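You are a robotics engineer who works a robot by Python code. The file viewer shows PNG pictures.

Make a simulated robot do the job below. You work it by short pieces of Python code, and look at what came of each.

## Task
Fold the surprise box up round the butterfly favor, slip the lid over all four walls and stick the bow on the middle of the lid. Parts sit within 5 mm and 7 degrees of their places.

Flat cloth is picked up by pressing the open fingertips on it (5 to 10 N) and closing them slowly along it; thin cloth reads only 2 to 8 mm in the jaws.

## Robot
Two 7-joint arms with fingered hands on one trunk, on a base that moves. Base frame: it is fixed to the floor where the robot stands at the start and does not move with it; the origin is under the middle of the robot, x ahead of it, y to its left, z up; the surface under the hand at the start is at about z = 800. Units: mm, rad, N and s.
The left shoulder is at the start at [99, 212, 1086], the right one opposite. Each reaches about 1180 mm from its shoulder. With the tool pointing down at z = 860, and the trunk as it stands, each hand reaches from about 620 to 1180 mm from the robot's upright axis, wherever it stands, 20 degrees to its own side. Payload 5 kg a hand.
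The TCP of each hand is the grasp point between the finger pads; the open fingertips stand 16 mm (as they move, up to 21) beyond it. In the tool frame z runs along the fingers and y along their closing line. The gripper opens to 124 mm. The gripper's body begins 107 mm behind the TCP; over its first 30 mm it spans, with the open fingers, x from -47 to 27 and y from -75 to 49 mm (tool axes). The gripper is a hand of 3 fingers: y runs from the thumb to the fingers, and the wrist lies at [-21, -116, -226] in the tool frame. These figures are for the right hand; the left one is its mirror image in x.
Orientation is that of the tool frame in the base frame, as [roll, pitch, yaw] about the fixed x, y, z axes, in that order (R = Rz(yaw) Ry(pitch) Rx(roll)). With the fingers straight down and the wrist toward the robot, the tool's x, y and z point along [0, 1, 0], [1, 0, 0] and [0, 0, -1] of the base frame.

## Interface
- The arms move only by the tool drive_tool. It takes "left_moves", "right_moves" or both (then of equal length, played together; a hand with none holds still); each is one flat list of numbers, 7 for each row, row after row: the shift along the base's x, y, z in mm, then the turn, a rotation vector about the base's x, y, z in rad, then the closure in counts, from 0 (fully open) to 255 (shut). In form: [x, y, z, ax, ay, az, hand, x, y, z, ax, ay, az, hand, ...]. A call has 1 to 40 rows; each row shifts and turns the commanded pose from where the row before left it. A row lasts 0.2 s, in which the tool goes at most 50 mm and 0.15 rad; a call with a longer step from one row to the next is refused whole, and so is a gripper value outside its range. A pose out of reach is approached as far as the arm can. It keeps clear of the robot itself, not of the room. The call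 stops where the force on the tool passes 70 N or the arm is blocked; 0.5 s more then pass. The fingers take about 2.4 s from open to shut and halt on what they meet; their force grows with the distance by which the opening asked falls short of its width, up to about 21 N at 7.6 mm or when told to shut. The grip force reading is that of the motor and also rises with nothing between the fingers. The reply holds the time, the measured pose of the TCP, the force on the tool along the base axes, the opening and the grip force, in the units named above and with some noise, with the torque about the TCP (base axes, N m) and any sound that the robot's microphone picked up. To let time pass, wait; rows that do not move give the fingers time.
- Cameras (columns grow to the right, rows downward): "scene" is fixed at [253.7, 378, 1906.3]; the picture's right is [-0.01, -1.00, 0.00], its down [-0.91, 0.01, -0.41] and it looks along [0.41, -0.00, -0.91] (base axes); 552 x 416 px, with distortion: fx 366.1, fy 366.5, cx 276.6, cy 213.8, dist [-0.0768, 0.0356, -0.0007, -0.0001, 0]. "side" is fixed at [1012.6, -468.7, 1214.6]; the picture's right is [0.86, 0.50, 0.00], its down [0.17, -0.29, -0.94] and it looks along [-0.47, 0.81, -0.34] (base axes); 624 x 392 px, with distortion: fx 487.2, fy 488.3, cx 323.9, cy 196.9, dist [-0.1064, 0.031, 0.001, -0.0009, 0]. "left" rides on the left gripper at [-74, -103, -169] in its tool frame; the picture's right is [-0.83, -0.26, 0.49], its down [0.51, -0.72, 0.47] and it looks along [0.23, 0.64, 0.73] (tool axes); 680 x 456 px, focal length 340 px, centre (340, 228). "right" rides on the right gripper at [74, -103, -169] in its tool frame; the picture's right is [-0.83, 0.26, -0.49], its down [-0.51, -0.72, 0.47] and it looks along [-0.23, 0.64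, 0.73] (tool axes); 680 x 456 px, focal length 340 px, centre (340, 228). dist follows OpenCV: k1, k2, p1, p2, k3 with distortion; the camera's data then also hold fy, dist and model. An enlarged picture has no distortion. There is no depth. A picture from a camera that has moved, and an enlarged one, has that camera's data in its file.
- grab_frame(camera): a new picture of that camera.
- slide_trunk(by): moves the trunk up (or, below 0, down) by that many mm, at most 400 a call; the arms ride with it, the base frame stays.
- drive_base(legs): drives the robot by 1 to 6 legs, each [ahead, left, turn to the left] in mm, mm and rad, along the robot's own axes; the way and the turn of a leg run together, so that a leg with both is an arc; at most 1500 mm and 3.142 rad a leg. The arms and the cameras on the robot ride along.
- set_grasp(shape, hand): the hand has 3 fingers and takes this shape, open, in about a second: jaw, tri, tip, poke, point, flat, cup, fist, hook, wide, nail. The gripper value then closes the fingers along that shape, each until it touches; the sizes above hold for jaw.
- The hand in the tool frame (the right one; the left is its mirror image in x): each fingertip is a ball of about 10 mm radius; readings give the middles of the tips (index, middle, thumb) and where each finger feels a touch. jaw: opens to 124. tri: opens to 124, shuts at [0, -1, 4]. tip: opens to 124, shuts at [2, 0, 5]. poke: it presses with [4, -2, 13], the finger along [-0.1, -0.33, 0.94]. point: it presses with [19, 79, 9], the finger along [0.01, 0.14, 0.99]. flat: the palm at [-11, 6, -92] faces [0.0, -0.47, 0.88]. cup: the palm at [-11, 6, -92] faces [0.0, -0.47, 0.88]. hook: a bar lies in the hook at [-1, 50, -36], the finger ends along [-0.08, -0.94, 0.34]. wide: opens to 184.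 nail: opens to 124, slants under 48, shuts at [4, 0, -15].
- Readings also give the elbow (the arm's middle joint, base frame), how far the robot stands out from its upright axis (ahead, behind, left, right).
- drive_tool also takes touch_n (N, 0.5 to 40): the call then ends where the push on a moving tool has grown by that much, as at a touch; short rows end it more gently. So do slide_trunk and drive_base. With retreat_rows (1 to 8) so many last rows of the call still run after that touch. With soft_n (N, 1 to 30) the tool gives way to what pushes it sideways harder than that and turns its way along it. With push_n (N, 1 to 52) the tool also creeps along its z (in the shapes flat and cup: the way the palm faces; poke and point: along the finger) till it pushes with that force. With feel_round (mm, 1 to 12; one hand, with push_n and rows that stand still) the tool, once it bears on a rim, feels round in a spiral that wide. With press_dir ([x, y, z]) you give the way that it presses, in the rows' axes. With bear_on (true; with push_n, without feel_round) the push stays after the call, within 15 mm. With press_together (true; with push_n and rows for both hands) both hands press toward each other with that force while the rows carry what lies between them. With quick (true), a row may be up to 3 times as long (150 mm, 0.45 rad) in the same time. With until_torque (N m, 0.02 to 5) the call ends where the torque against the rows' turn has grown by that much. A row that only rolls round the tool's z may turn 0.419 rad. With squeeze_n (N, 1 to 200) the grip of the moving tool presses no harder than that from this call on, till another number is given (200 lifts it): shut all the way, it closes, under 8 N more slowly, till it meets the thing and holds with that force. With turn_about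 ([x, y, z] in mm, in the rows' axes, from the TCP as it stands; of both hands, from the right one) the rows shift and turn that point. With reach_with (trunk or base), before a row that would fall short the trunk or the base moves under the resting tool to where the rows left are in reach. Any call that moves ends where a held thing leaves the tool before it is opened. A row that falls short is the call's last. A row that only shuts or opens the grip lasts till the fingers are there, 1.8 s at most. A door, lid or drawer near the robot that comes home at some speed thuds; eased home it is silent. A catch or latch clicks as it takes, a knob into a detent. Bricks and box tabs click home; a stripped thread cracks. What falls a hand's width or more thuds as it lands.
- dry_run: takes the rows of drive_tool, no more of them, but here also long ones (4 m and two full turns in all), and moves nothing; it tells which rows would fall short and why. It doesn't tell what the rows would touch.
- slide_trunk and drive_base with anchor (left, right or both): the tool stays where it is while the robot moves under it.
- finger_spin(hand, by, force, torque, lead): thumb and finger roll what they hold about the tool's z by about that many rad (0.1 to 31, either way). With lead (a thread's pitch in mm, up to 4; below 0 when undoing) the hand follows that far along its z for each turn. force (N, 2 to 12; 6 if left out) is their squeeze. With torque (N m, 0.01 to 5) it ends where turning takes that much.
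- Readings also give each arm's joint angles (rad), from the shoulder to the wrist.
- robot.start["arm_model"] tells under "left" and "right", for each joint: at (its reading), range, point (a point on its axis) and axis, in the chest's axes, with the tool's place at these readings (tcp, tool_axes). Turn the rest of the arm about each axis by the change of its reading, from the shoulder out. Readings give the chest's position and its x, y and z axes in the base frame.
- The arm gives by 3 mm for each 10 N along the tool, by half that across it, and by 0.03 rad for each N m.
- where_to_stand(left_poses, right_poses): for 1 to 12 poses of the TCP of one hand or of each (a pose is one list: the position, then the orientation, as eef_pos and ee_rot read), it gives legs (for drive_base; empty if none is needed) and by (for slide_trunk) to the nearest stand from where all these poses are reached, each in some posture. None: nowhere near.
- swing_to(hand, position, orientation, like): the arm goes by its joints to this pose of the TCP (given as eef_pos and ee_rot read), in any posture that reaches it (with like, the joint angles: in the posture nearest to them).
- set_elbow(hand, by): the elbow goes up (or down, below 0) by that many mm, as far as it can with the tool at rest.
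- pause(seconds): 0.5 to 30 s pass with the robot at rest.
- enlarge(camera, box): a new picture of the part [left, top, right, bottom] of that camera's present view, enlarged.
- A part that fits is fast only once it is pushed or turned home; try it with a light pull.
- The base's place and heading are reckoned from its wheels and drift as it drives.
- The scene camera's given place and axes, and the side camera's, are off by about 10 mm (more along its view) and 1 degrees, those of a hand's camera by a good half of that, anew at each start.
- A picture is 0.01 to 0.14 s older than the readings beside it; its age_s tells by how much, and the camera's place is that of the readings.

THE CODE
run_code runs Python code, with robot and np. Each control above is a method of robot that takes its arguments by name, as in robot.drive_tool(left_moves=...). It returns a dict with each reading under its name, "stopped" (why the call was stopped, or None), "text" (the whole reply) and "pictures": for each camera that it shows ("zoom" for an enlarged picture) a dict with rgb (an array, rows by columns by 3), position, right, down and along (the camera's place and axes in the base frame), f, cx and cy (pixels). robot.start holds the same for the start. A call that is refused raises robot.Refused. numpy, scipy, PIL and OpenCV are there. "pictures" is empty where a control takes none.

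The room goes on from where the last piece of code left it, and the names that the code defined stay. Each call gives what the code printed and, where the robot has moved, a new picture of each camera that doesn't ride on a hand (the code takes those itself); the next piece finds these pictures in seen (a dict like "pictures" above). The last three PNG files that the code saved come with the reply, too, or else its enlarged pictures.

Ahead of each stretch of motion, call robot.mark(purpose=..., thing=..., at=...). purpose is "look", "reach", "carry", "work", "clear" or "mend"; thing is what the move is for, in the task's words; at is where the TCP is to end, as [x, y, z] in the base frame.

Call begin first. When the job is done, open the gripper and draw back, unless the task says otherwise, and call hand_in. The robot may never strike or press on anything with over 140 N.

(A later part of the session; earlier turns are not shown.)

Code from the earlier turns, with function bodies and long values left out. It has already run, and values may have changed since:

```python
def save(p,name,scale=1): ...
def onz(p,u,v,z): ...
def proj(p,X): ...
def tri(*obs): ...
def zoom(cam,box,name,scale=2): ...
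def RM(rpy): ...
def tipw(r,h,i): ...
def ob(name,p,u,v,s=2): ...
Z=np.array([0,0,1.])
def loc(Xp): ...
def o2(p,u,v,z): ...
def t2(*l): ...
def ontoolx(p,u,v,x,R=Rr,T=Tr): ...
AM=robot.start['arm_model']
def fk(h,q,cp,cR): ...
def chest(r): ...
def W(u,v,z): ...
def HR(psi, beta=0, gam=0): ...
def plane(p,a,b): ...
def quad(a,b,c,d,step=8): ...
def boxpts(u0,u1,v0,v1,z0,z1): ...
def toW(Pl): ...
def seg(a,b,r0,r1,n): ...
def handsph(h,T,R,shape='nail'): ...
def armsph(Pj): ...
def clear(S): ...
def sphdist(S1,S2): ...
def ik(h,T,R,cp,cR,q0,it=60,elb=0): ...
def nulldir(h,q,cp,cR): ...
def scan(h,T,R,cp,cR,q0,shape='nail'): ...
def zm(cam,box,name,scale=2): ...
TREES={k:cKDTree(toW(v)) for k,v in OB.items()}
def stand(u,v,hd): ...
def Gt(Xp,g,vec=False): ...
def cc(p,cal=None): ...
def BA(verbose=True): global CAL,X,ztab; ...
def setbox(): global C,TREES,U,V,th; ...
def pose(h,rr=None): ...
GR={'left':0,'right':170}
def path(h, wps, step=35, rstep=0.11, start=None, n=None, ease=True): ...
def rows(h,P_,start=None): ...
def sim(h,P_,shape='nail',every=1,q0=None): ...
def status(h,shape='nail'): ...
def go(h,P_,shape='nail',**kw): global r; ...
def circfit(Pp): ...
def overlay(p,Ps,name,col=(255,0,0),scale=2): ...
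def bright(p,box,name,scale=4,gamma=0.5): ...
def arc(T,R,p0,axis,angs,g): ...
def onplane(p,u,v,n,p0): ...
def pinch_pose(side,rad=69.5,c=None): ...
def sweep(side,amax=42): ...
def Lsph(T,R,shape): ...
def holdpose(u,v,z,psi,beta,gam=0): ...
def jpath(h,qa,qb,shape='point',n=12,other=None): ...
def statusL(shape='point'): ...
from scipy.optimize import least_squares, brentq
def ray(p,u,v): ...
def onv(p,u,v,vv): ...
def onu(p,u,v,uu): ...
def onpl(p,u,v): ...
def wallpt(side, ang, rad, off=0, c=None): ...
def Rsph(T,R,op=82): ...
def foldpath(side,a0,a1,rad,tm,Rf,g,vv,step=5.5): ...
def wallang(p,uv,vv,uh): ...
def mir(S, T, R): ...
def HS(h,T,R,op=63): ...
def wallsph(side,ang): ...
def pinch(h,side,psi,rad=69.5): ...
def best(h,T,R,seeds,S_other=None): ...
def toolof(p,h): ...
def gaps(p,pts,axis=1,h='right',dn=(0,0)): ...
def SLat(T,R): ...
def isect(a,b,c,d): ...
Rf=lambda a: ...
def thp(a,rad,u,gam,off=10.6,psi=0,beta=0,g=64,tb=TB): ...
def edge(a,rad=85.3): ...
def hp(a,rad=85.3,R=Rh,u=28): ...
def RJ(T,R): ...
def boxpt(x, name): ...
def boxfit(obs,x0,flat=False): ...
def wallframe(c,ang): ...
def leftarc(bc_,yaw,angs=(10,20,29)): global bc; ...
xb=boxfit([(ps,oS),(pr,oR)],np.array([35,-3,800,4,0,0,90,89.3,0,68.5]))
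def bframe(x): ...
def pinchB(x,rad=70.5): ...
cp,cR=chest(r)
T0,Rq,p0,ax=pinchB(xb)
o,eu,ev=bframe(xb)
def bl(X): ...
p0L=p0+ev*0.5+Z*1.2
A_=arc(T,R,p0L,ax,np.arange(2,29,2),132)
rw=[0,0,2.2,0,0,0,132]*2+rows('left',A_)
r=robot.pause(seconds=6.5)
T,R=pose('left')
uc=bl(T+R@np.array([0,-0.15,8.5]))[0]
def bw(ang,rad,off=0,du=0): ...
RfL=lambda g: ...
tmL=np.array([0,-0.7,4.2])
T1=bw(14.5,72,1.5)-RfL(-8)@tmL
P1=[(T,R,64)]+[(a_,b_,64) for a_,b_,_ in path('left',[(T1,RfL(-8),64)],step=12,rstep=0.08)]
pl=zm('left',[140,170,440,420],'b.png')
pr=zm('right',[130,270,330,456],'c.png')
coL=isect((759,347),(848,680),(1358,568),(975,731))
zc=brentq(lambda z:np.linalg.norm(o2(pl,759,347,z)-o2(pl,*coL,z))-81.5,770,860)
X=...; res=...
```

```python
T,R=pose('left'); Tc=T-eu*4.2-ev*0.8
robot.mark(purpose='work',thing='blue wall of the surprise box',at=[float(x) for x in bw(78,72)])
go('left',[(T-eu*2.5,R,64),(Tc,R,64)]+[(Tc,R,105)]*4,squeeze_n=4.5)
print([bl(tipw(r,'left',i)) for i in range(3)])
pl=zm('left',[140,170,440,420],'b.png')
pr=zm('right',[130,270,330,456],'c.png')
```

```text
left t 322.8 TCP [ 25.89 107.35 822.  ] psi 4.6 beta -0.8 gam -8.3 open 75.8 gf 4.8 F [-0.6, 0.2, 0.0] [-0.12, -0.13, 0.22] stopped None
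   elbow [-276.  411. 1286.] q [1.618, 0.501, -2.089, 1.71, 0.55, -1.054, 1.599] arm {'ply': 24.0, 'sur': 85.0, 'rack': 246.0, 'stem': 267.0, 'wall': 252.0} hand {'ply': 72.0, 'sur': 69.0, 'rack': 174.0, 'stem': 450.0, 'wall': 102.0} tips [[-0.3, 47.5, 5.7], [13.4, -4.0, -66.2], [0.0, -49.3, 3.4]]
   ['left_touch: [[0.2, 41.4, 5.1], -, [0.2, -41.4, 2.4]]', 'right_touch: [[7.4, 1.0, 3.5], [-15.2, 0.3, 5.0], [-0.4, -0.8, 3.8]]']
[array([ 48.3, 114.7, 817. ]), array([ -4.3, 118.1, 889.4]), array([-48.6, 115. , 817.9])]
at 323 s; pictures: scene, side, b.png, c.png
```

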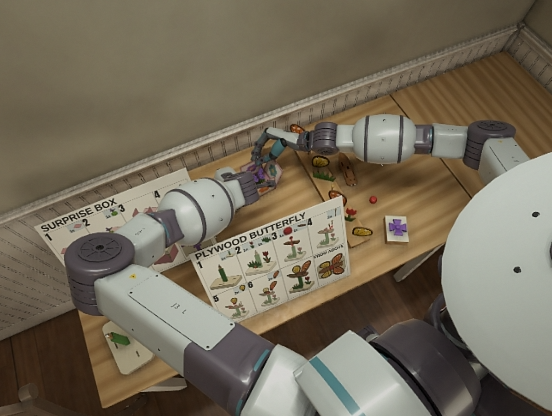

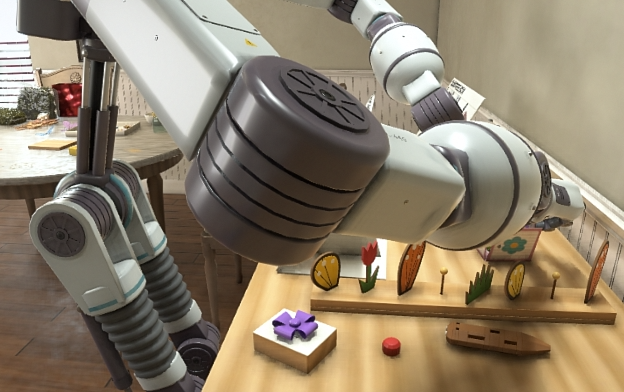

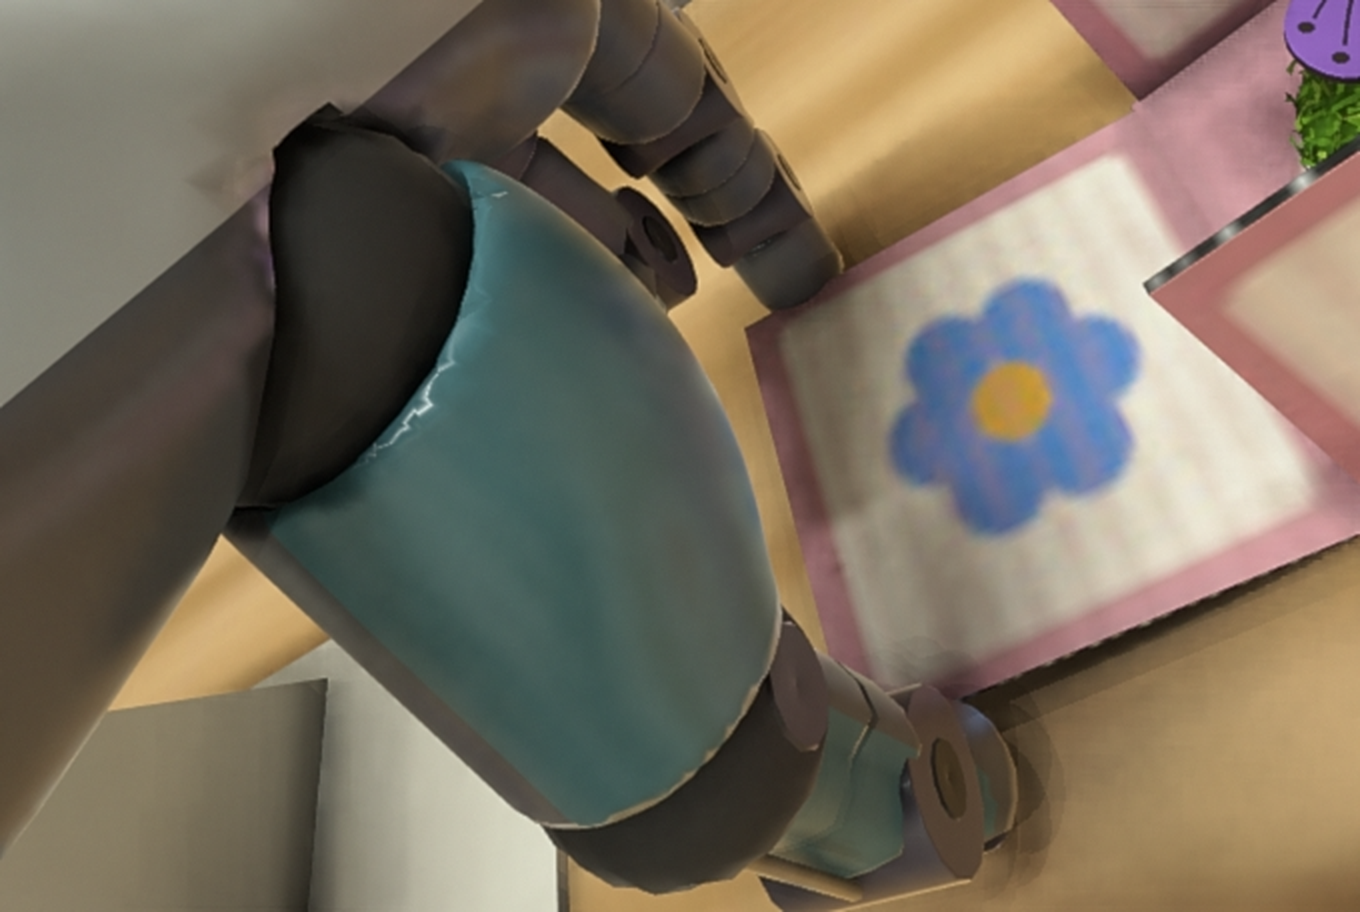

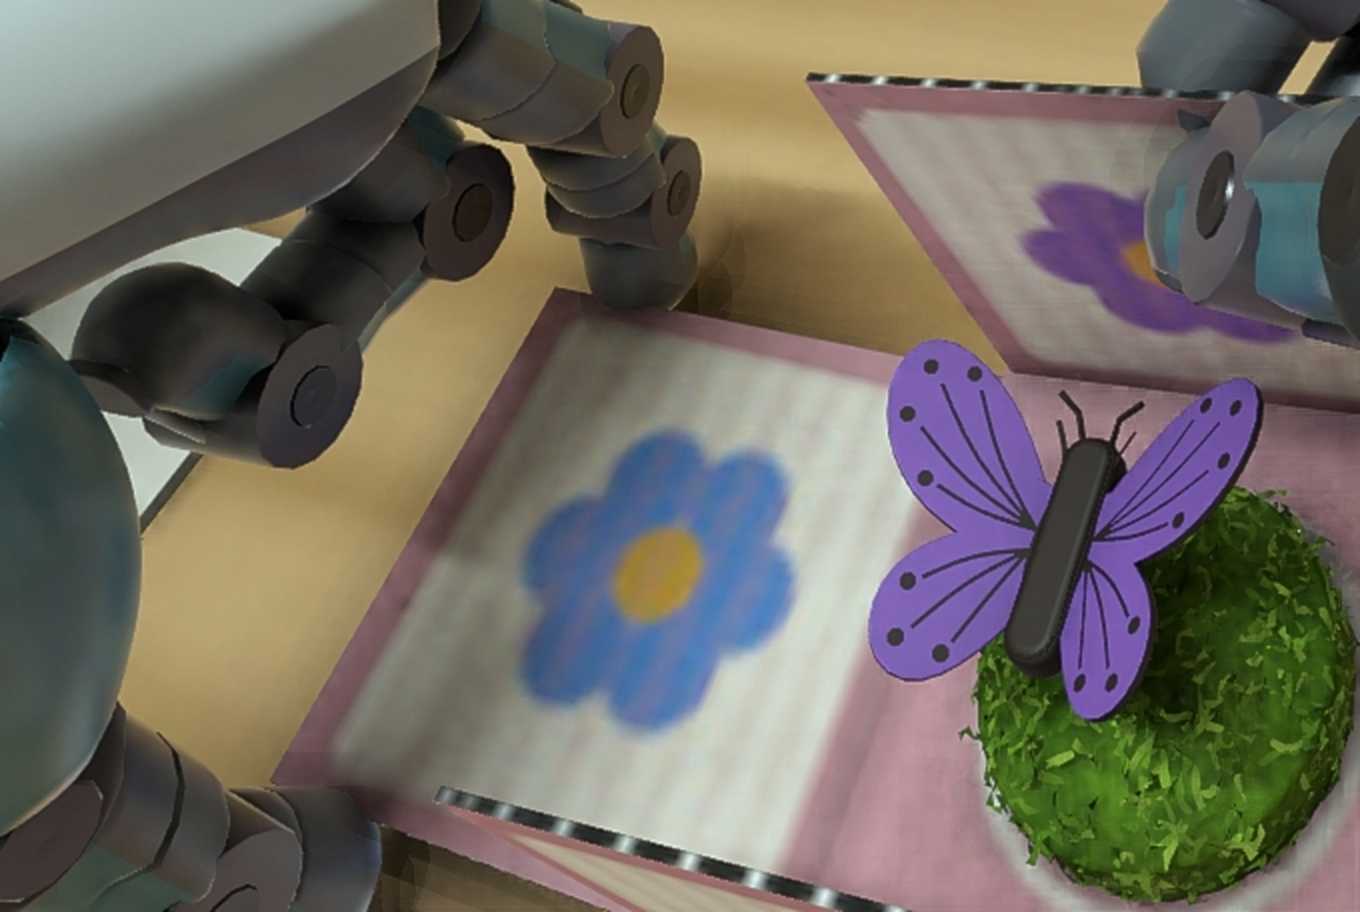

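```python
T,R=pose('left'); tm2=np.array([0.2,0,3.2]); d=T+R@tm2-p0L
a0=np.degrees(np.arctan2(d[2],d@ev)); rad=np.hypot(d[2],d@ev); uc=d@eu; print(a0,rad,uc)
P2=[]
for t in np.linspace(0,1,14)[1:]:
    a_=a0+(78-a0)*t; R_=RfL(-8.3+(14+8.3)*t); P2.append((bw(a_,rad-1.0*t,0,1.0*t)-R_@tm2,R_,105))
SRn=RJ(*pose('right'))+armsph(fk('right',r['right_joint angles'],*chest(r))[2])
qL=np.array(r['left_joint angles']); worst=999
for T_,R_,g in P2:
    qL,ok=ik('left',T_,R_,cp,cR,qL); Pj=fk('left',qL,cp,cR)[2]; Sh=HS('left',T_,R_,78); Sa=armsph(Pj)
    c=(min(clear(Sa).values()),min(clear(Sh).values()),round(sphdist(Sh+Sa,SRn))); worst=min(worst,*c)
    print(loc(T_).round(),ok,loc(Pj[3]).round(),c,qL.round(2))
```

```text
13.80919454173452 71.90166569363835 0.7377751494813853
[ 26. 106. 828.] True [-279.  416. 1289.] (25.0, 67.0, 90) [ 1.62  0.52 -2.08  1.72  0.56 -1.03  1.6 ]
[ 26. 103. 834.] True [-283.  422. 1290.] (26.0, 65.0, 90) [ 1.62  0.53 -2.07  1.73  0.56 -1.01  1.61]
[ 27. 101. 839.] True [-286.  427. 1292.] (27.0, 63.0, 90) [ 1.63  0.54 -2.06  1.74  0.56 -0.99  1.61]
[ 27.  98. 844.] True [-289.  431. 1293.] (28.0, 61.0, 89) [ 1.63  0.55 -2.05  1.75  0.56 -0.97  1.62]
[ 27.  94. 849.] True [-292.  435. 1294.] (30.0, 60.0, 87) [ 1.63  0.57 -2.04  1.76  0.57 -0.95  1.63]
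[ 28.  90. 854.] True [-295.  439. 1294.] (31.0, 60.0, 85) [ 1.63  0.58 -2.03  1.76  0.57 -0.93  1.63]
[ 28.  86. 858.] True [-297.  442. 1294.] (31.0, 59.0, 82) [ 1.62  0.58 -2.02  1.77  0.57 -0.91  1.64]
[ 29.  81. 862.] True [-300.  445. 1293.] (32.0, 60.0, 78) [ 1.62  0.59 -2.01  1.77  0.57 -0.89  1.65]
[ 29.  76. 865.] True [-302.  447. 1292.] (32.0, 60.0, 73) [ 1.62  0.6  -2.    1.77  0.57 -0.87  1.66]
[ 30.  71. 868.] True [-304.  449. 1290.] (32.0, 61.0, 68) [ 1.61  0.6  -1.99  1.78  0.57 -0.85  1.67]
[ 30.  65. 871.] True [-306.  450. 1288.] (32.0, 62.0, 63) [ 1.61  0.61 -1.98  1.78  0.57 -0.83  1.68]
[ 31.  60. 873.] True [-307.  452. 1286.] (31.0, 64.0, 57) [ 1.6   0.61 -1.97  1.78  0.57 -0.81  1.69]
[ 31.  54. 874.] True [-309.  453. 1283.] (30.0, 65.0, 51) [ 1.59  0.62 -1.96  1.78  0.56 -0.79  1.7 ]
at 323 s; pictures: none, as the robot has not moved
```

```python
robot.mark(purpose='work',thing='blue wall of the surprise box',at=[float(x) for x in P2[-1][0]])
go('left',P2)
print([bl(tipw(r,'left',i)) for i in range(3)])
pl=zm('left',[280,170,600,456],'b.png')
pr=zm('right',[110,190,420,456],'c.png')
```

```text
left t 325.9 TCP [ 31.64  52.58 875.  ] psi 4.8 beta -0.7 gam 14.0 open 75.3 gf 4.8 F [-1.2, 0.5, 0.6] None stopped None
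   elbow [-308.  454. 1282.] q [1.592, 0.614, -1.958, 1.777, 0.564, -0.792, 1.702] arm {'ply': 30.0, 'sur': 92.0, 'rack': 292.0, 'stem': 246.0, 'wall': 254.0} hand {'ply': 69.0, 'sur': 66.0, 'rack': 213.0, 'stem': 428.0, 'wall': 98.0} tips [[0.5, 48.3, 5.1], [13.4, -2.7, -67.6], [0.0, -49.3, 3.4]]
   ['left_touch: [[0.4, 40.6, 4.7], -, [-2.4, -40.8, 3.4]]', 'right_touch: [[7.8, 1.1, 4.3], [-14.8, -0.1, 5.5], [-1.3, -1.2, 3.7]]']
[array([ 50.2,  58.6, 870.5]), array([ -1.6,  88.7, 937.3]), array([-47.4,  58.4, 871.1])]
at 326 s; pictures: scene, side, b.png, c.png
```

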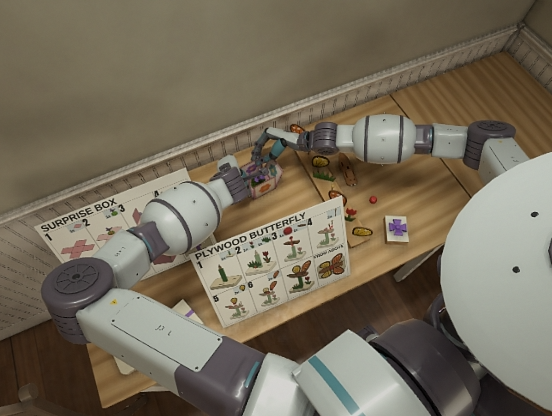

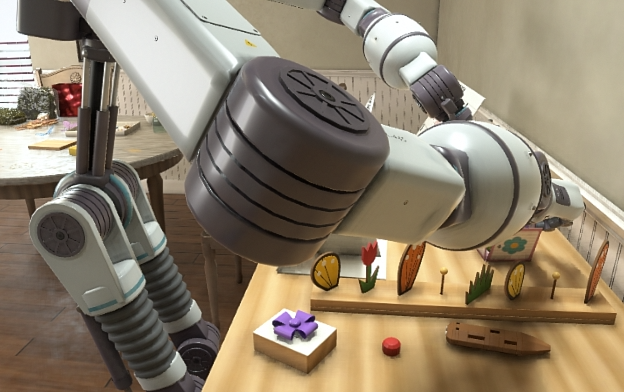

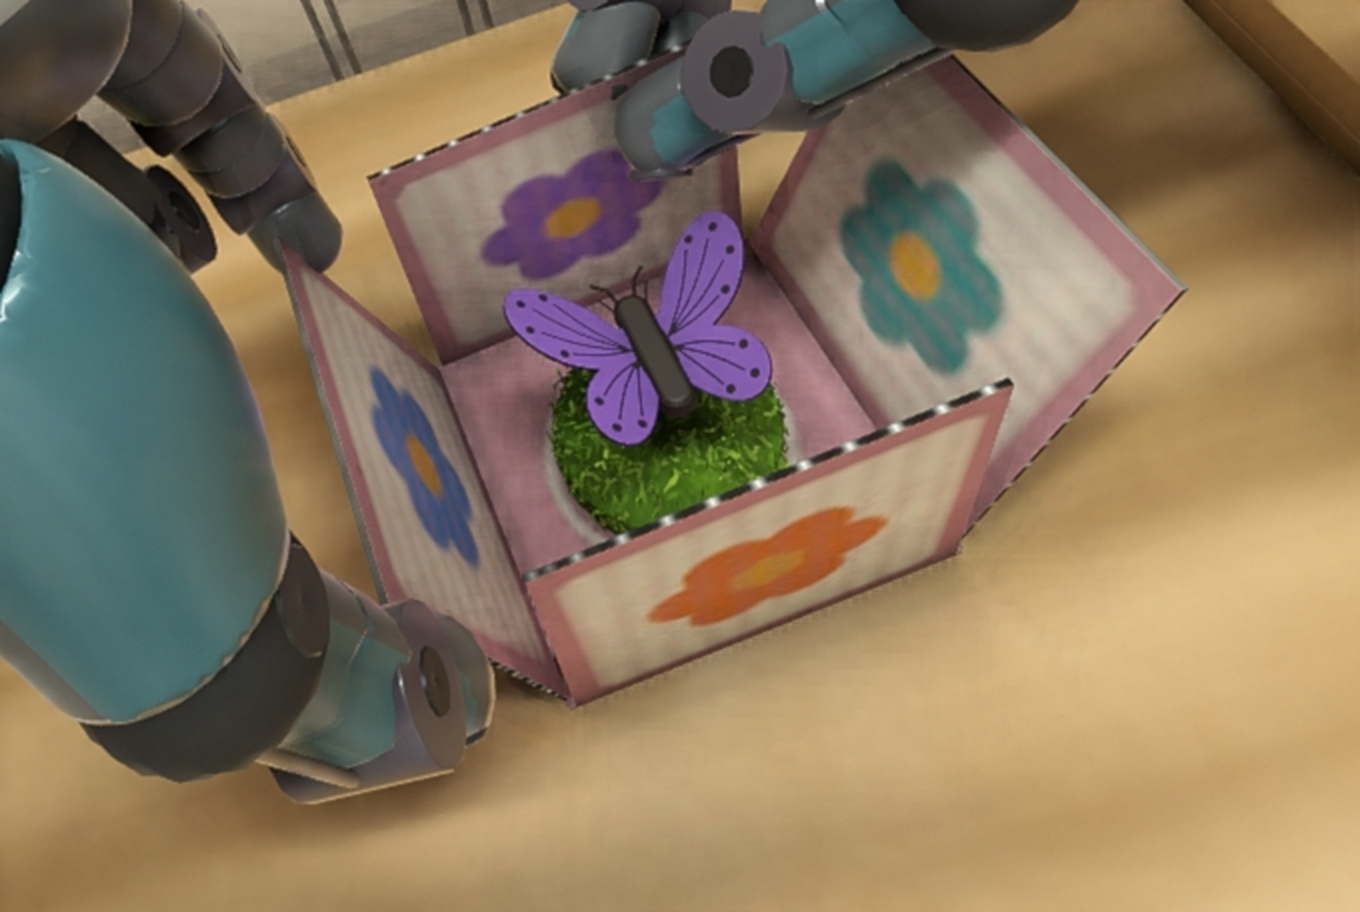

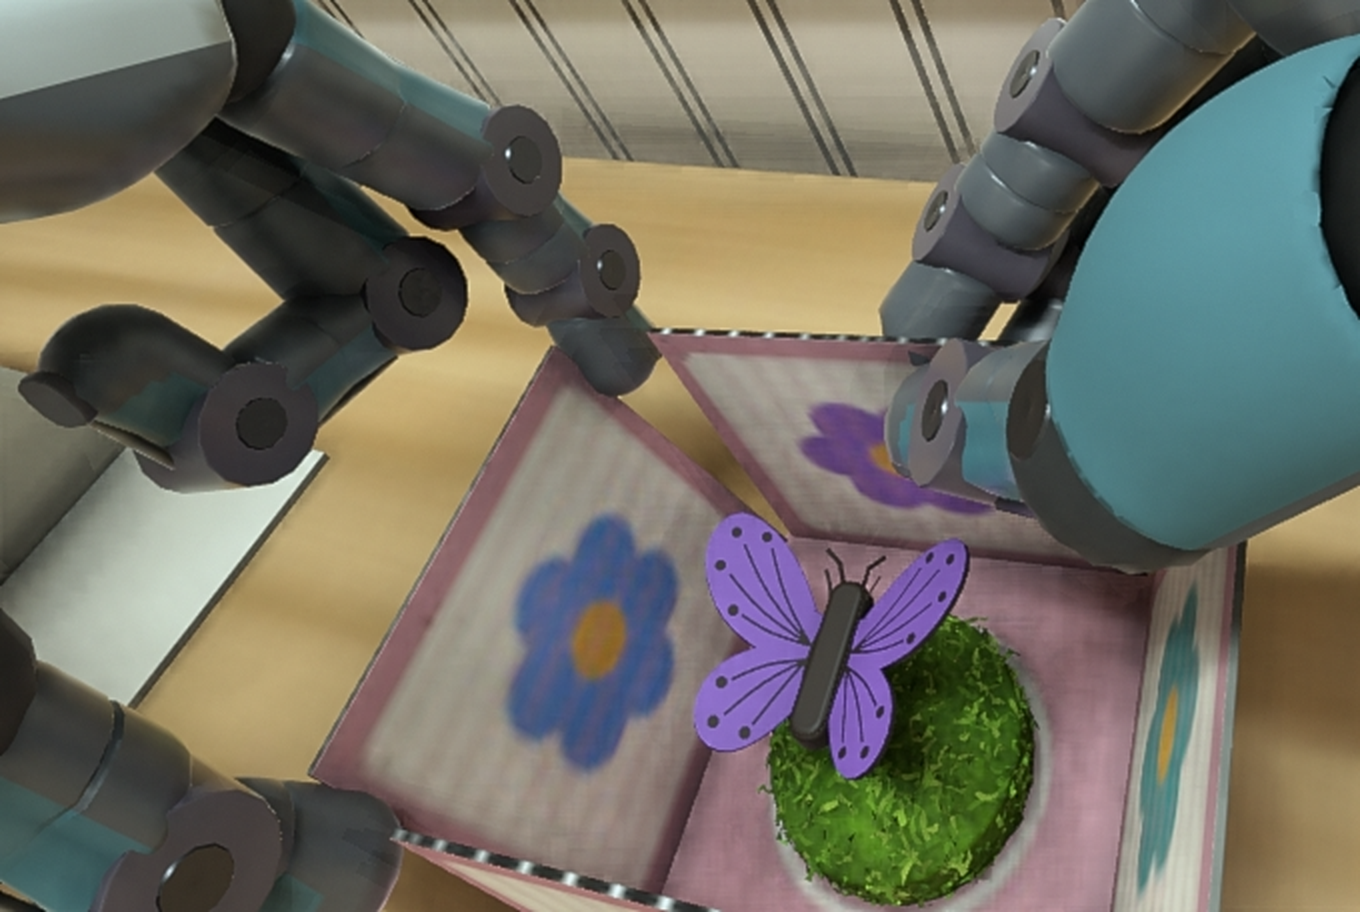

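```python
oR={'pb':(651,330),'Bpb':(790,538),'bp':(555,346),'bo':(311,774),'ob':(397,835)}
oL={'pb':(370,178),'Bpb':(441,370),'bp':(284,249),'Bob':(573,707),'ob':(526,577),'ot':(1011,382),'Bot':(962,553),'to':(1186,289)}
xa=boxfit([(pr,oR),(pl,oL)],np.array([35,-6,800,5,0,0,89,89.3,79,68.5]))
o_,eu_,ev_=bframe(xa)
def bl2(X): d=np.array(X)-o_; return np.array([d@eu_,d@ev_,X[2]])
pairs={'f1':(((712,227),(950,557)),((520,303),(741,532))),'f2':(((691,238),(930,557)),((542,297),(767,537))),'h1':(((752,343),(879,712)),((604,401),(721,681))),'h2':(((754,373),(867,752)),((622,427),(713,721))),'h3':(((731,388),(843,754)),((642,424),(747,733)))}
for k,(A,B) in pairs.items():
    Xa,ra=t2((pl,*A[0]),(pr,*A[1])); Xb,rb=t2((pl,*B[0]),(pr,*B[1])); a_,b_=bl2(Xa),bl2(Xb)
    print(k,a_.round(1),b_.round(1),'mid',((a_+b_)/2).round(1),'yaw %.1f'%np.degrees(np.arctan2(-(b_[0]-a_[0]),b_[1]-a_[1])),ra,rb)
for a,b in (((628,305),(852,595)),((678,395),(810,725))):
    X,res=t2((pl,*a),(pr,*b)); print('body',bl2(X).round(1),res)
for n in ('pb','Bpb','bp','ob'):
    X,res=t2((pl,*oL[n]),(pr,*oR[n])); print(n,bl2(X).round(1),res)
```

```text
fit u 36.3 v -7.2 z 800.5 yaw 6.6 roll -0.1 pitch 0.3 | purple 89.8 orange 89.6 blue 77.4 teal 68.9 rms 0.53
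f1 [ 17.1 -22.2 861.5] [ 18.6  21.3 859.9] mid [ 17.8  -0.5 860.7] yaw -2.0 [0.6 0.6] [1.1 1.1]
f2 [ 17.6 -17.7 859.5] [ 18.8  16.4 858.4] mid [ 18.2  -0.7 859. ] yaw -2.0 [0.7 0.7] [1.1 1.1]
h1 [ -9.7 -16.4 860.3] [ -8.4  14.7 858.7] mid [ -9.1  -0.9 859.5] yaw -2.4 [0.3 0.3] [0.4 0.4]
h2 [-14.5 -14.4 856.8] [-14.7  13.8 858.3] mid [-14.6  -0.3 857.5] yaw 0.5 [0.7 0.7] [0.5 0.5]
h3 [-14.8  -9.5 854.8] [-14.1   9.4 853.8] mid [-14.4  -0.  854.3] yaw -2.1 [0.8 0.8] [0.8 0.8]
body [ 13.3  -0.4 850.5] [1.1 1.1]
body [-10.2  -0.2 851. ] [0.9 0.9]
pb [ 45.1  40.4 886.7] [1.1 1.1]
Bpb [ 44.9  44.8 801.3] [1. 1.]
bp [ 41.1  63.6 883.2] [0.3 0.3]
ob [-44.6  41.2 886.3] [0.8 0.8]
at 326 s; pictures: none, as the robot has not moved
```

```python
T,R=pose('left')
P=[(T-ev*k+Z*0.15*k,R,105) for k in (1.7,3.4,5.0)]
robot.mark(purpose='work',thing='blue wall of the surprise box',at=[float(x) for x in P[-1][0]])
go('left',P)
r=robot.pause(seconds=6); status('left')
pr=zm('right',[110,190,420,456],'c.png')
sc=robot.grab_frame(camera='scene')['pictures']['scene']; sc['cam']='scene'; save(sc,'a.png',2)
```

```text
left t 326.7 TCP [ 31.01  48.25 875.2 ] psi 4.8 beta -0.8 gam 14.0 open 75.3 gf 4.7 F [0.7, 0.9, 1.7] None stopped None
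   elbow [-305.  449. 1280.] q [1.59, 0.609, -1.953, 1.778, 0.564, -0.799, 1.705] arm {'ply': 31.0, 'sur': 93.0, 'rack': 289.0, 'stem': 246.0, 'wall': 254.0} hand {'ply': 69.0, 'sur': 70.0, 'rack': 209.0, 'stem': 432.0, 'wall': 99.0} tips [[0.5, 48.3, 5.1], [13.4, -2.7, -67.6], [0.0, -49.3, 3.4]]
   ['left_touch: [[-0.5, 40.6, 5.1], -, [-0.9, -40.9, 4.7]]', 'right_touch: [[8.1, 1.2, 4.7], [-14.7, -0.7, 4.2], [-1.2, -0.7, 4.5]]']
left t 332.7 TCP [ 30.92  48.3  875.2 ] psi 4.8 beta -0.8 gam 14.2 open 77.1 gf 4.4 F [-0.7, -0.6, 0.8] [-0.12, 0.43, 0.71] stopped None
   elbow [-305.  449. 1280.] q [1.59, 0.609, -1.953, 1.778, 0.56, -0.798, 1.705] arm {'ply': 31.0, 'sur': 93.0, 'rack': 289.0, 'stem': 246.0, 'wall': 254.0} hand {'ply': 69.0, 'sur': 70.0, 'rack': 209.0, 'stem': 431.0, 'wall': 99.0} tips [[0.3, 46.5, 5.8], [12.9, -4.0, -66.2], [-0.4, -49.2, 4.1]]
   ['left_touch: [[-2.3, 41.2, 5.5], -, [-2.7, -41.5, 5.6]]', 'right_touch: [[8.2, 0.2, 5.0], [-14.6, 1.2, 3.9], [-0.9, -0.6, 4.4]]']
at 333 s; pictures: scene, side, c.png, a.png
```

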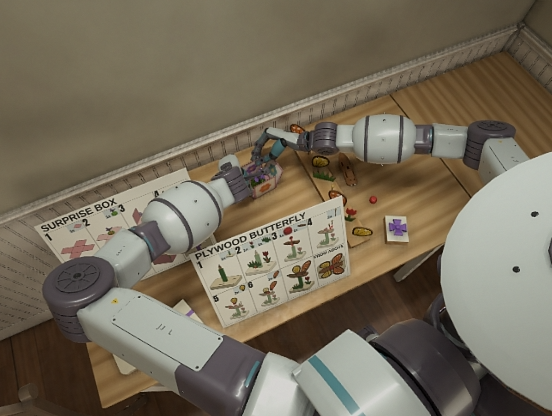

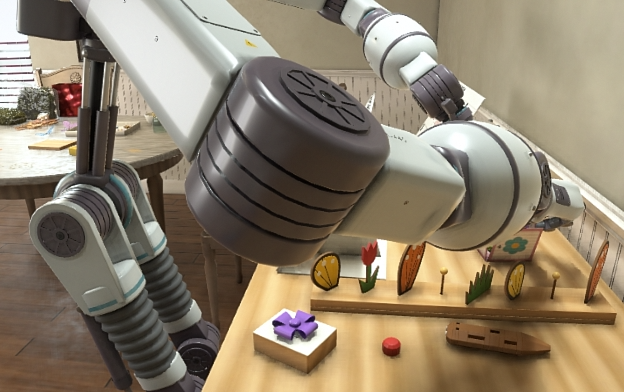

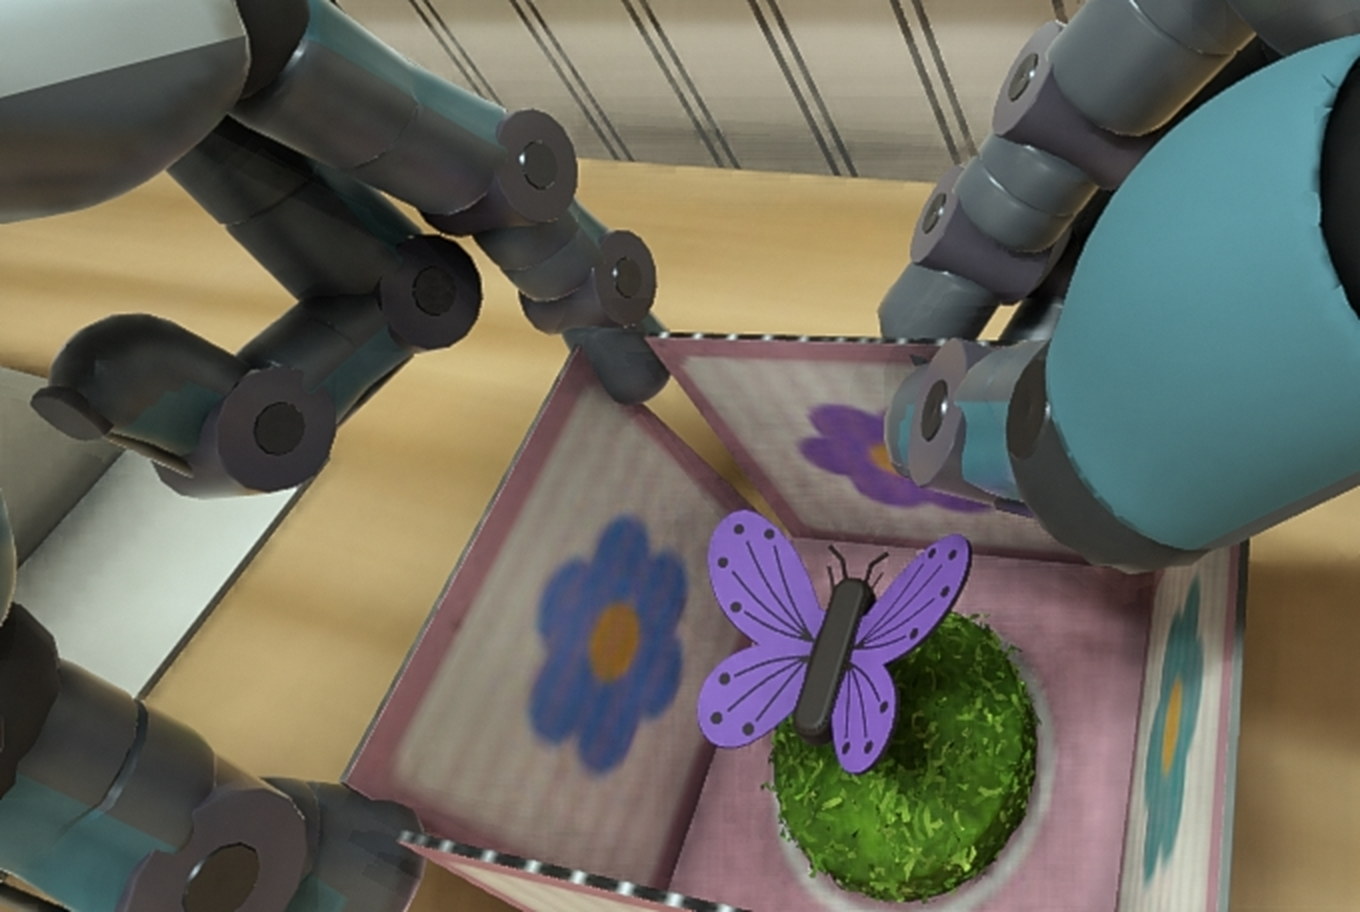

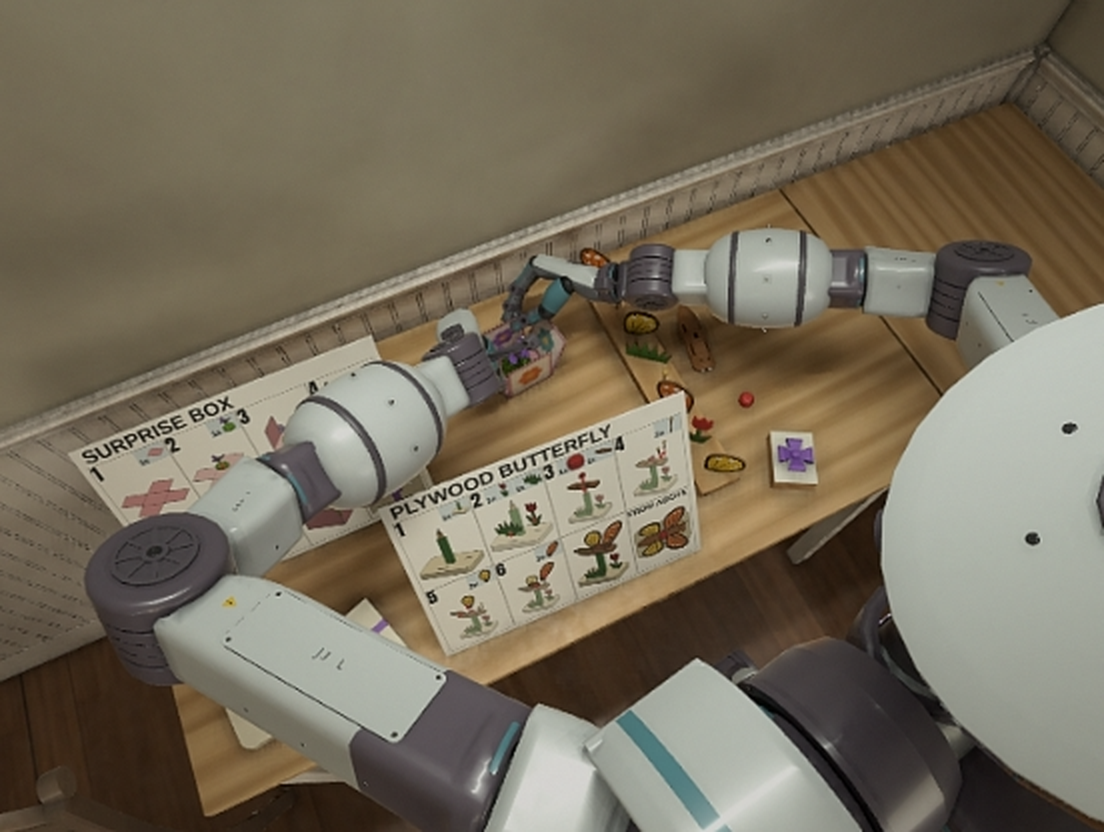

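```python
print({k:(t.data.shape,[loc(x).round() for x in (t.data[np.argmax(t.data[:,2])],)]) for k,t in TREES.items()})
qL=np.array(r['left_joint angles']); cp,cR=chest(r)
print('shoulder',loc(fk('left',qL,cp,cR)[2][1]).round())
def LJ(T,R,op=97):
    k=(op-0)/2; m=np.array([-1,1,1.])
    S=seg((-21,-116,-226),(-21,-83,-182),58,42,3)+seg((-21,-83,-182),(-8,15,-118),40,34,5)+seg((-10,-45,-125),(2,-58,-75),26,17,3)+[((74,-103,-169),22)]+seg((10,-83,-182),(74,-103,-169),10,10,4)
    S+=seg((0,-55,-75),(0,-k*0.8-22,-18),15,13,4)+seg((0,-k*0.8-22,-18),(0,-k-11,3),13,11,3)
    for x in (9,-16): S+=seg((x*0.6,38,-105),(x,50+k*0.35,-48),15,14,4)+seg((x,50+k*0.35,-48),(x,k+10,5),14,10,5)
    return [(T+R@(np.array(p)*m),r_) for p,r_ in S]
for psi in (19,-71):
    R_=HR(psi); T_=W(-304,394,820)
    for k,e,c,q in scan('left',T_,R_,cp,cR,qL)[::2]:
        rg=np.array(AM['left']['range']); print(psi,k,loc(e).round(),c,q.round(2),round(np.minimum(q-rg[:,0],rg[:,1]-q).min(),2))
    print('hand',clear(LJ(T_,R_,124)))
```

```text
{'ply': ((3720, 3), [array([-231., -140., 1067.])]), 'sur': ((2928, 3), [array([  27.,  203., 1067.])]), 'rack': ((4180, 3), [array([  95., -250.,  925.])]), 'stem': ((693, 3), [array([-287.,  560.,  975.])]), 'wall': ((5320, 3), [array([ 208., -566., 1600.])])}
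shoulder [-666.  143. 1364.]
19 -13 [-759.  595. 1231.] {'ply': 148.0, 'sur': 331.0, 'rack': 543.0, 'stem': 181.0, 'wall': 580.0} [-0.21  1.32 -0.33  2.24  0.2  -0.91  1.32] 0.27
19 -11 [-729.  608. 1264.] {'ply': 148.0, 'sur': 331.0, 'rack': 543.0, 'stem': 179.0, 'wall': 580.0} [ 0.01  1.41 -0.61  2.24  0.16 -0.89  1.46] 0.27
19 -9 [-712.  613. 1281.] {'ply': 148.0, 'sur': 331.0, 'rack': 543.0, 'stem': 179.0, 'wall': 580.0} [ 0.27  1.45 -0.9   2.24  0.14 -0.88  1.53] 0.27
19 -7 [-701.  616. 1291.] {'ply': 148.0, 'sur': 331.0, 'rack': 543.0, 'stem': 178.0, 'wall': 580.0} [ 0.54  1.47 -1.19  2.24  0.12 -0.88  1.58] 0.27
19 -5 [-691.  618. 1300.] {'ply': 148.0, 'sur': 331.0, 'rack': 543.0, 'stem': 178.0, 'wall': 580.0} [ 0.82  1.47 -1.48  2.24  0.11 -0.88  1.62] 0.27
19 -3 [-682.  619. 1308.] {'ply': 148.0, 'sur': 331.0, 'rack': 543.0, 'stem': 177.0, 'wall': 580.0} [ 1.09  1.47 -1.76  2.24  0.1  -0.87  1.66] 0.27
19 -1 [-672.  620. 1317.] {'ply': 148.0, 'sur': 331.0, 'rack': 543.0, 'stem': 177.0, 'wall': 580.0} [ 1.37  1.46 -2.05  2.24  0.08 -0.87  1.7 ] 0.27
19 0 [-665.  621. 1322.] {'ply': 148.0, 'sur': 331.0, 'rack': 543.0, 'stem': 177.0, 'wall': 580.0} [ 1.5   1.45 -2.2   2.24  0.08 -0.87  1.72] 0.27
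19 2 [-648.  622. 1336.] {'ply': 148.0, 'sur': 331.0, 'rack': 543.0, 'stem': 176.0, 'wall': 580.0} [ 1.76  1.42 -2.49  2.24  0.05 -0.87  1.79] 0.08
19 4 [-641.  622. 1342.] {'ply': 148.0, 'sur': 331.0, 'rack': 543.0, 'stem': 176.0, 'wall': 580.0} [ 1.83  1.4  -2.57  2.24  0.04 -0.86  1.82] 0.0
19 6 [-641.  622. 1342.] {'ply': 148.0, 'sur': 331.0, 'rack': 543.0, 'stem': 176.0, 'wall': 580.0} [ 1.83  1.4  -2.57  2.24  0.04 -0.86  1.82] 0.0
19 8 [-641.  622. 1342.] {'ply': 148.0, 'sur': 331.0, 'rack': 543.0, 'stem': 176.0, 'wall': 580.0} [ 1.83  1.4  -2.57  2.24  0.04 -0.86  1.82] 0.0
19 10 [-641.  622. 1342.] {'ply': 148.0, 'sur': 331.0, 'rack': 543.0, 'stem': 176.0, 'wall': 580.0} [ 1.83  1.4  -2.57  2.24  0.04 -0.86  1.82] 0.0
19 12 [-641.  622. 1342.] {'ply': 148.0, 'sur': 331.0, 'rack': 543.0, 'stem': 176.0, 'wall': 580.0} [ 1.83  1.4  -2.57  2.24  0.04 -0.86  1.82] 0.0
hand {'ply': 75.0, 'sur': 102.0, 'rack': 466.0, 'stem': 115.0, 'wall': 427.0}
-71 -13 [-701.  609. 1253.] {'ply': 198.0, 'sur': 246.0, 'rack': 608.0, 'stem': 41.0, 'wall': 482.0} [ 0.3   1.38 -0.68  1.9  -1.27  0.81  1.82] 0.62
-71 -11 [-686.  614. 1275.] {'ply': 198.0, 'sur': 246.0, 'rack': 608.0, 'stem': 41.0, 'wall': 482.0} [ 0.55  1.42 -0.97  1.9  -1.2   0.75  1.79] 0.62
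-71 -9 [-676.  617. 1290.] {'ply': 198.0, 'sur': 246.0, 'rack': 608.0, 'stem': 41.0, 'wall': 482.0} [ 0.81  1.43 -1.27  1.9  -1.16  0.71  1.76] 0.62
-71 -7 [-666.  619. 1303.] {'ply': 198.0, 'sur': 246.0, 'rack': 608.0, 'stem': 41.0, 'wall': 482.0} [ 1.08  1.44 -1.56  1.9  -1.11  0.68  1.74] 0.62
-71 -5 [-656.  620. 1315.] {'ply': 198.0, 'sur': 246.0, 'rack': 608.0, 'stem': 41.0, 'wall': 482.0} [ 1.34  1.44 -1.85  1.9  -1.06  0.64  1.71] 0.62
-71 -3 [-644.  621. 1329.] {'ply': 198.0, 'sur': 246.0, 'rack': 608.0, 'stem': 41.0, 'wall': 482.0} [ 1.6   1.42 -2.14  1.9  -1.    0.6   1.67] 0.42
-71 -1 [-627.  621. 1347.] {'ply': 198.0, 'sur': 246.0, 'rack': 608.0, 'stem': 41.0, 'wall': 482.0} [ 1.85  1.38 -2.43  1.9  -0.91  0.56  1.61] 0.14
-71 0 [-615.  620. 1359.] {'ply': 198.0, 'sur': 246.0, 'rack': 608.0, 'stem': 41.0, 'wall': 482.0} [ 1.96  1.35 -2.57  1.9  -0.85  0.53  1.56] 0.0
-71 2 [-615.  620. 1359.] {'ply': 198.0, 'sur': 246.0, 'rack': 608.0, 'stem': 41.0, 'wall': 481.0} [ 1.96  1.35 -2.57  1.9  -0.85  0.53  1.56] 0.0
-71 4 [-615.  620. 1359.] {'ply': 198.0, 'sur': 246.0, 'rack': 608.0, 'stem': 41.0, 'wall': 481.0} [ 1.96  1.35 -2.57  1.9  -0.85  0.53  1.56] 0.0
-71 6 [-615.  620. 1359.] {'ply': 198.0, 'sur': 246.0, 'rack': 608.0, 'stem': 41.0, 'wall': 481.0} [ 1.96  1.35 -2.57  1.9  -0.85  0.53  1.56] 0.0
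-71 8 [-615.  620. 1359.] {'ply': 198.0, 'sur': 246.0, 'rack': 608.0, 'stem': 41.0, 'wall': 481.0} [ 1.96  1.35 -2.57  1.9  -0.85  0.53  1.56] 0.0
-71 10 [-615.  620. 1359.] {'ply': 198.0, 'sur': 246.0, 'rack': 608.0, 'stem': 41.0, 'wall': 481.0} [ 1.96  1.35 -2.57  1.9  -0.85  0.53  1.56] 0.0
-71 12 [-615.  620. 1359.] {'ply': 198.0, 'sur': 246.0, 'rack': 608.0, 'stem': 41.0, 'wall': 481.0} [ 1.96  1.35 -2.57  1.9  -0.85  0.53  1.56] 0.0
hand {'ply': 37.0, 'sur': 133.0, 'rack': 486.0, 'stem': 31.0, 'wall': 460.0}
at 333 s; pictures: none, as the robot has not moved
```

```python
T,R=pose('left'); Rl=HR(19)
wp=[(T+Z*32+ev*10,R,64),(W(18,85,960),HR(6,0,8),40),(W(-45,205,1010),HR(10,0,0),10),(W(-125,345,1010),HR(15),0),(W(-245,398,965),HR(18),0),(W(-304,394,890),Rl,0)]
GRs=GR['left']; GR['left']=64
PL=path('left',wp,step=38,rstep=0.1); GR['left']=GRs
qL=np.array(r['left_joint angles'])
for T_,R_,g in PL:
    qL,ok=ik('left',T_,R_,cp,cR,qL); Pj=fk('left',qL,cp,cR)[2]; Sh=HS('left',T_,R_,124); Sa=armsph(Pj); ca,ch=clear(Sa),clear(Sh)
    print(loc(T_).round(),g,ok,loc(Pj[3]).round(),min(ca.values()),min(ch.values()),min(ch,key=ch.get),round(sphdist(Sh+Sa,SRn)),qL.round(2))
print(robot.dry_run(left_moves=rows('left',PL))['text'])
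```

```text
[ 31.  54. 895.] 64 True [-311.  458. 1295.] 43.0 66.0 sur 55 [ 1.62  0.63 -1.95  1.8   0.59 -0.8   1.69]
[ 29.  62. 918.] 59 True [-313.  464. 1313.] 61.0 64.0 sur 71 [ 1.67  0.64 -1.96  1.84  0.64 -0.83  1.66]
[ 24.  74. 945.] 49 True [-315.  469. 1336.] 84.0 62.0 sur 94 [ 1.72  0.66 -1.97  1.88  0.69 -0.9   1.63]
[ 16.  90. 964.] 38 True [-321.  476. 1354.] 102.0 55.0 sur 119 [ 1.77  0.68 -1.98  1.91  0.73 -0.95  1.61]
[  4. 113. 981.] 32 True [-335.  490. 1368.] 114.0 42.0 sur 149 [ 1.81  0.72 -1.99  1.96  0.75 -0.99  1.59]
[-11. 142. 996.] 24 True [-355.  508. 1380.] 123.0 22.0 sur 184 [ 1.84  0.77 -2.    2.01  0.77 -1.02  1.56]
[ -29.  175. 1006.] 17 True [-380.  527. 1389.] 129.0 -7.0 sur 221 [ 1.88  0.84 -2.02  2.06  0.77 -1.05  1.54]
[ -46.  208. 1010.] 10 True [-405.  545. 1394.] 128.0 -13.0 sur 248 [ 1.9   0.9  -2.04  2.1   0.77 -1.07  1.51]
[ -63.  242. 1010.] 7 True [-439.  565. 1392.] 124.0 -10.0 sur 274 [ 1.91  0.98 -2.06  2.13  0.76 -1.06  1.48]
[ -81.  279. 1010.] 5 True [-477.  583. 1390.] 121.0 -6.0 sur 274 [ 1.93  1.07 -2.08  2.15  0.75 -1.04  1.44]
[ -99.  314. 1010.] 3 True [-515.  598. 1387.] 123.0 9.0 sur 274 [ 1.94  1.15 -2.1   2.17  0.75 -1.02  1.4 ]
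[-121.  341. 1010.] 0 True [-551.  609. 1383.] 131.0 28.0 sur 274 [ 1.96  1.23 -2.11  2.19  0.74 -1.01  1.37]
[-147.  361. 1007.] 0 True [-588.  616. 1376.] 141.0 50.0 ply 274 [ 1.96  1.31 -2.13  2.23  0.72 -1.01  1.34]
[-180.  379.  997.] 0 True [-629.  621. 1367.] 151.0 66.0 ply 274 [ 1.96  1.4  -2.15  2.27  0.68 -1.    1.32]
[-212.  392.  983.] 0 True [-667.  623. 1357.] 163.0 82.0 ply 274 [ 1.94  1.48 -2.17  2.31  0.63 -0.98  1.31]
[-240.  398.  968.] 0 True [-695.  622. 1350.] 172.0 90.0 ply 274 [ 1.91  1.54 -2.2   2.34  0.57 -0.97  1.32]
[-261.  398.  952.] 0 True [-711.  620. 1346.] 178.0 93.0 ply 274 [ 1.89  1.57 -2.22  2.36  0.5  -0.96  1.35]
[-278.  397.  931.] 0 True [-718.  620. 1344.] 181.0 94.0 ply 274 [ 1.85  1.58 -2.26  2.37  0.42 -0.94  1.4 ]
[-293.  396.  910.] 0 True [-719.  619. 1342.] 181.0 93.0 ply 274 [ 1.82  1.58 -2.29  2.36  0.34 -0.92  1.46]
[-304.  394.  890.] 0 True [-715.  620. 1340.] 180.0 90.0 ply 274 [ 1.79  1.57 -2.33  2.36  0.26 -0.91  1.53]
every row is in reach
left fingertips at the last pose, as now bent (base frame): [[451.0, 696.0, 885.0], [405.0, 671.0, 956.0], [381.0, 630.0, 887.0]]
at 333 s; pictures: scene, side
```

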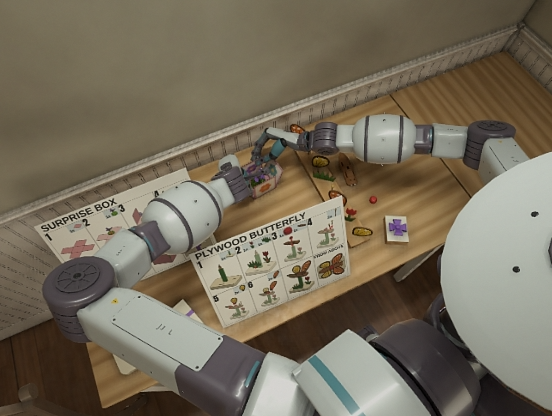

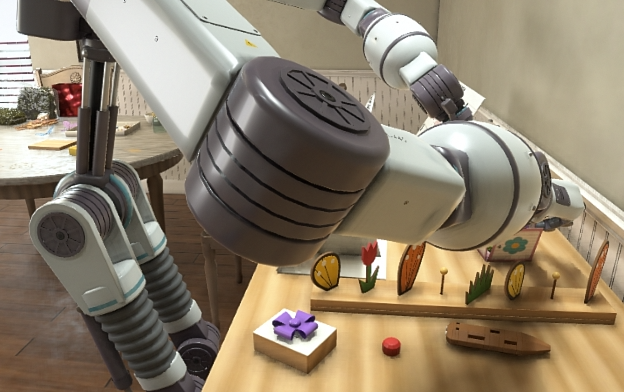

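```python
wp=[(T+Z*32+ev*8,R,64),(W(8,78,962),HR(6,0,8),64),(W(-88,160,1040),HR(10,0,0),64),(W(-130,290,1045),HR(15),50),(W(-225,390,990),HR(18),10),(W(-304,394,885),Rl,0)]
GR['left']=64
PL=path('left',wp,step=38,rstep=0.1); GR['left']=GRs
qL=np.array(r['left_joint angles']); out=[]
for T_,R_,g in PL:
    qL,ok=ik('left',T_,R_,cp,cR,qL); Pj=fk('left',qL,cp,cR)[2]; Sh=HS('left',T_,R_,124-g/2); Sa=armsph(Pj); ca,ch=clear(Sa),clear(Sh)
    out.append(min(min(ca.values()),min(ch.values()))); print(loc(T_).round(),g,ok,loc(Pj[3]).round(),min(ca.values()),min(ch.values()),min(ch,key=ch.get),qL.round(2))
print(robot.dry_run(left_moves=rows('left',PL))['text'])
```

```text
[ 31.  53. 896.] 64 True [-310.  457. 1295.] 43.0 67.0 sur [ 1.62  0.63 -1.95  1.8   0.59 -0.81  1.69]
[ 29.  60. 918.] 64 True [-312.  463. 1312.] 60.0 66.0 sur [ 1.66  0.64 -1.96  1.84  0.64 -0.84  1.67]
[ 19.  68. 943.] 64 True [-314.  468. 1333.] 81.0 67.0 sur [ 1.72  0.65 -1.97  1.89  0.68 -0.9   1.65]
[  6.  80. 965.] 64 True [-320.  475. 1352.] 99.0 65.0 sur [ 1.76  0.67 -1.97  1.94  0.72 -0.97  1.63]
[-13.  94. 987.] 64 True [-332.  488. 1368.] 115.0 64.0 sur [ 1.81  0.71 -1.98  2.01  0.74 -1.03  1.63]
[ -37.  111. 1010.] 64 True [-349.  503. 1383.] 129.0 56.0 sur [ 1.85  0.76 -1.98  2.09  0.76 -1.09  1.62]
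[ -63.  131. 1028.] 64 True [-369.  519. 1396.] 141.0 50.0 sur [ 1.89  0.81 -1.99  2.16  0.77 -1.15  1.62]
[ -85.  155. 1039.] 64 True [-391.  534. 1404.] 150.0 41.0 sur [ 1.92  0.86 -2.01  2.22  0.78 -1.19  1.61]
[ -99.  184. 1042.] 61 True [-419.  552. 1404.] 152.0 36.0 sur [ 1.94  0.93 -2.02  2.25  0.78 -1.19  1.58]
[-109.  222. 1044.] 57 True [-456.  573. 1403.] 155.0 27.0 ply [ 1.96  1.02 -2.04  2.27  0.77 -1.17  1.54]
[-119.  261. 1045.] 53 True [-495.  590. 1399.] 157.0 15.0 ply [ 1.97  1.11 -2.06  2.27  0.78 -1.14  1.48]
[-133.  295. 1045.] 48 True [-533.  603. 1394.] 159.0 -0.0 ply [ 1.99  1.19 -2.07  2.28  0.78 -1.13  1.44]
[-153.  327. 1038.] 38 True [-575.  614. 1385.] 161.0 17.0 ply [ 2.    1.28 -2.1   2.3   0.76 -1.1   1.38]
[-177.  357. 1025.] 29 True [-618.  620. 1374.] 164.0 48.0 ply [ 1.99  1.38 -2.12  2.31  0.73 -1.06  1.33]
[-202.  380. 1008.] 19 True [-656.  623. 1363.] 169.0 72.0 ply [ 1.97  1.46 -2.14  2.32  0.69 -1.03  1.3 ]
[-224.  390.  990.] 10 True [-681.  623. 1355.] 173.0 83.0 ply [ 1.95  1.51 -2.17  2.34  0.63 -1.01  1.31]
[-244.  392.  972.] 8 True [-696.  622. 1350.] 174.0 86.0 ply [ 1.92  1.54 -2.19  2.36  0.56 -0.99  1.34]
[-262.  393.  950.] 5 True [-706.  621. 1347.] 175.0 88.0 ply [ 1.88  1.56 -2.23  2.37  0.49 -0.97  1.38]
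[-278.  394.  927.] 3 True [-711.  620. 1344.] 177.0 89.0 ply [ 1.84  1.57 -2.26  2.37  0.4  -0.94  1.43]
[-292.  394.  905.] 2 True [-713.  620. 1342.] 177.0 89.0 ply [ 1.81  1.57 -2.3   2.36  0.32 -0.92  1.48]
[-304.  394.  885.] 0 True [-711.  620. 1340.] 177.0 89.0 ply [ 1.78  1.56 -2.33  2.35  0.24 -0.9   1.54]
every row is in reach
left fingertips at the last pose, as now bent (base frame): [[451.0, 696.0, 880.0], [405.0, 671.0, 951.0], [381.0, 630.0, 882.0]]
at 333 s; pictures: scene, side
```

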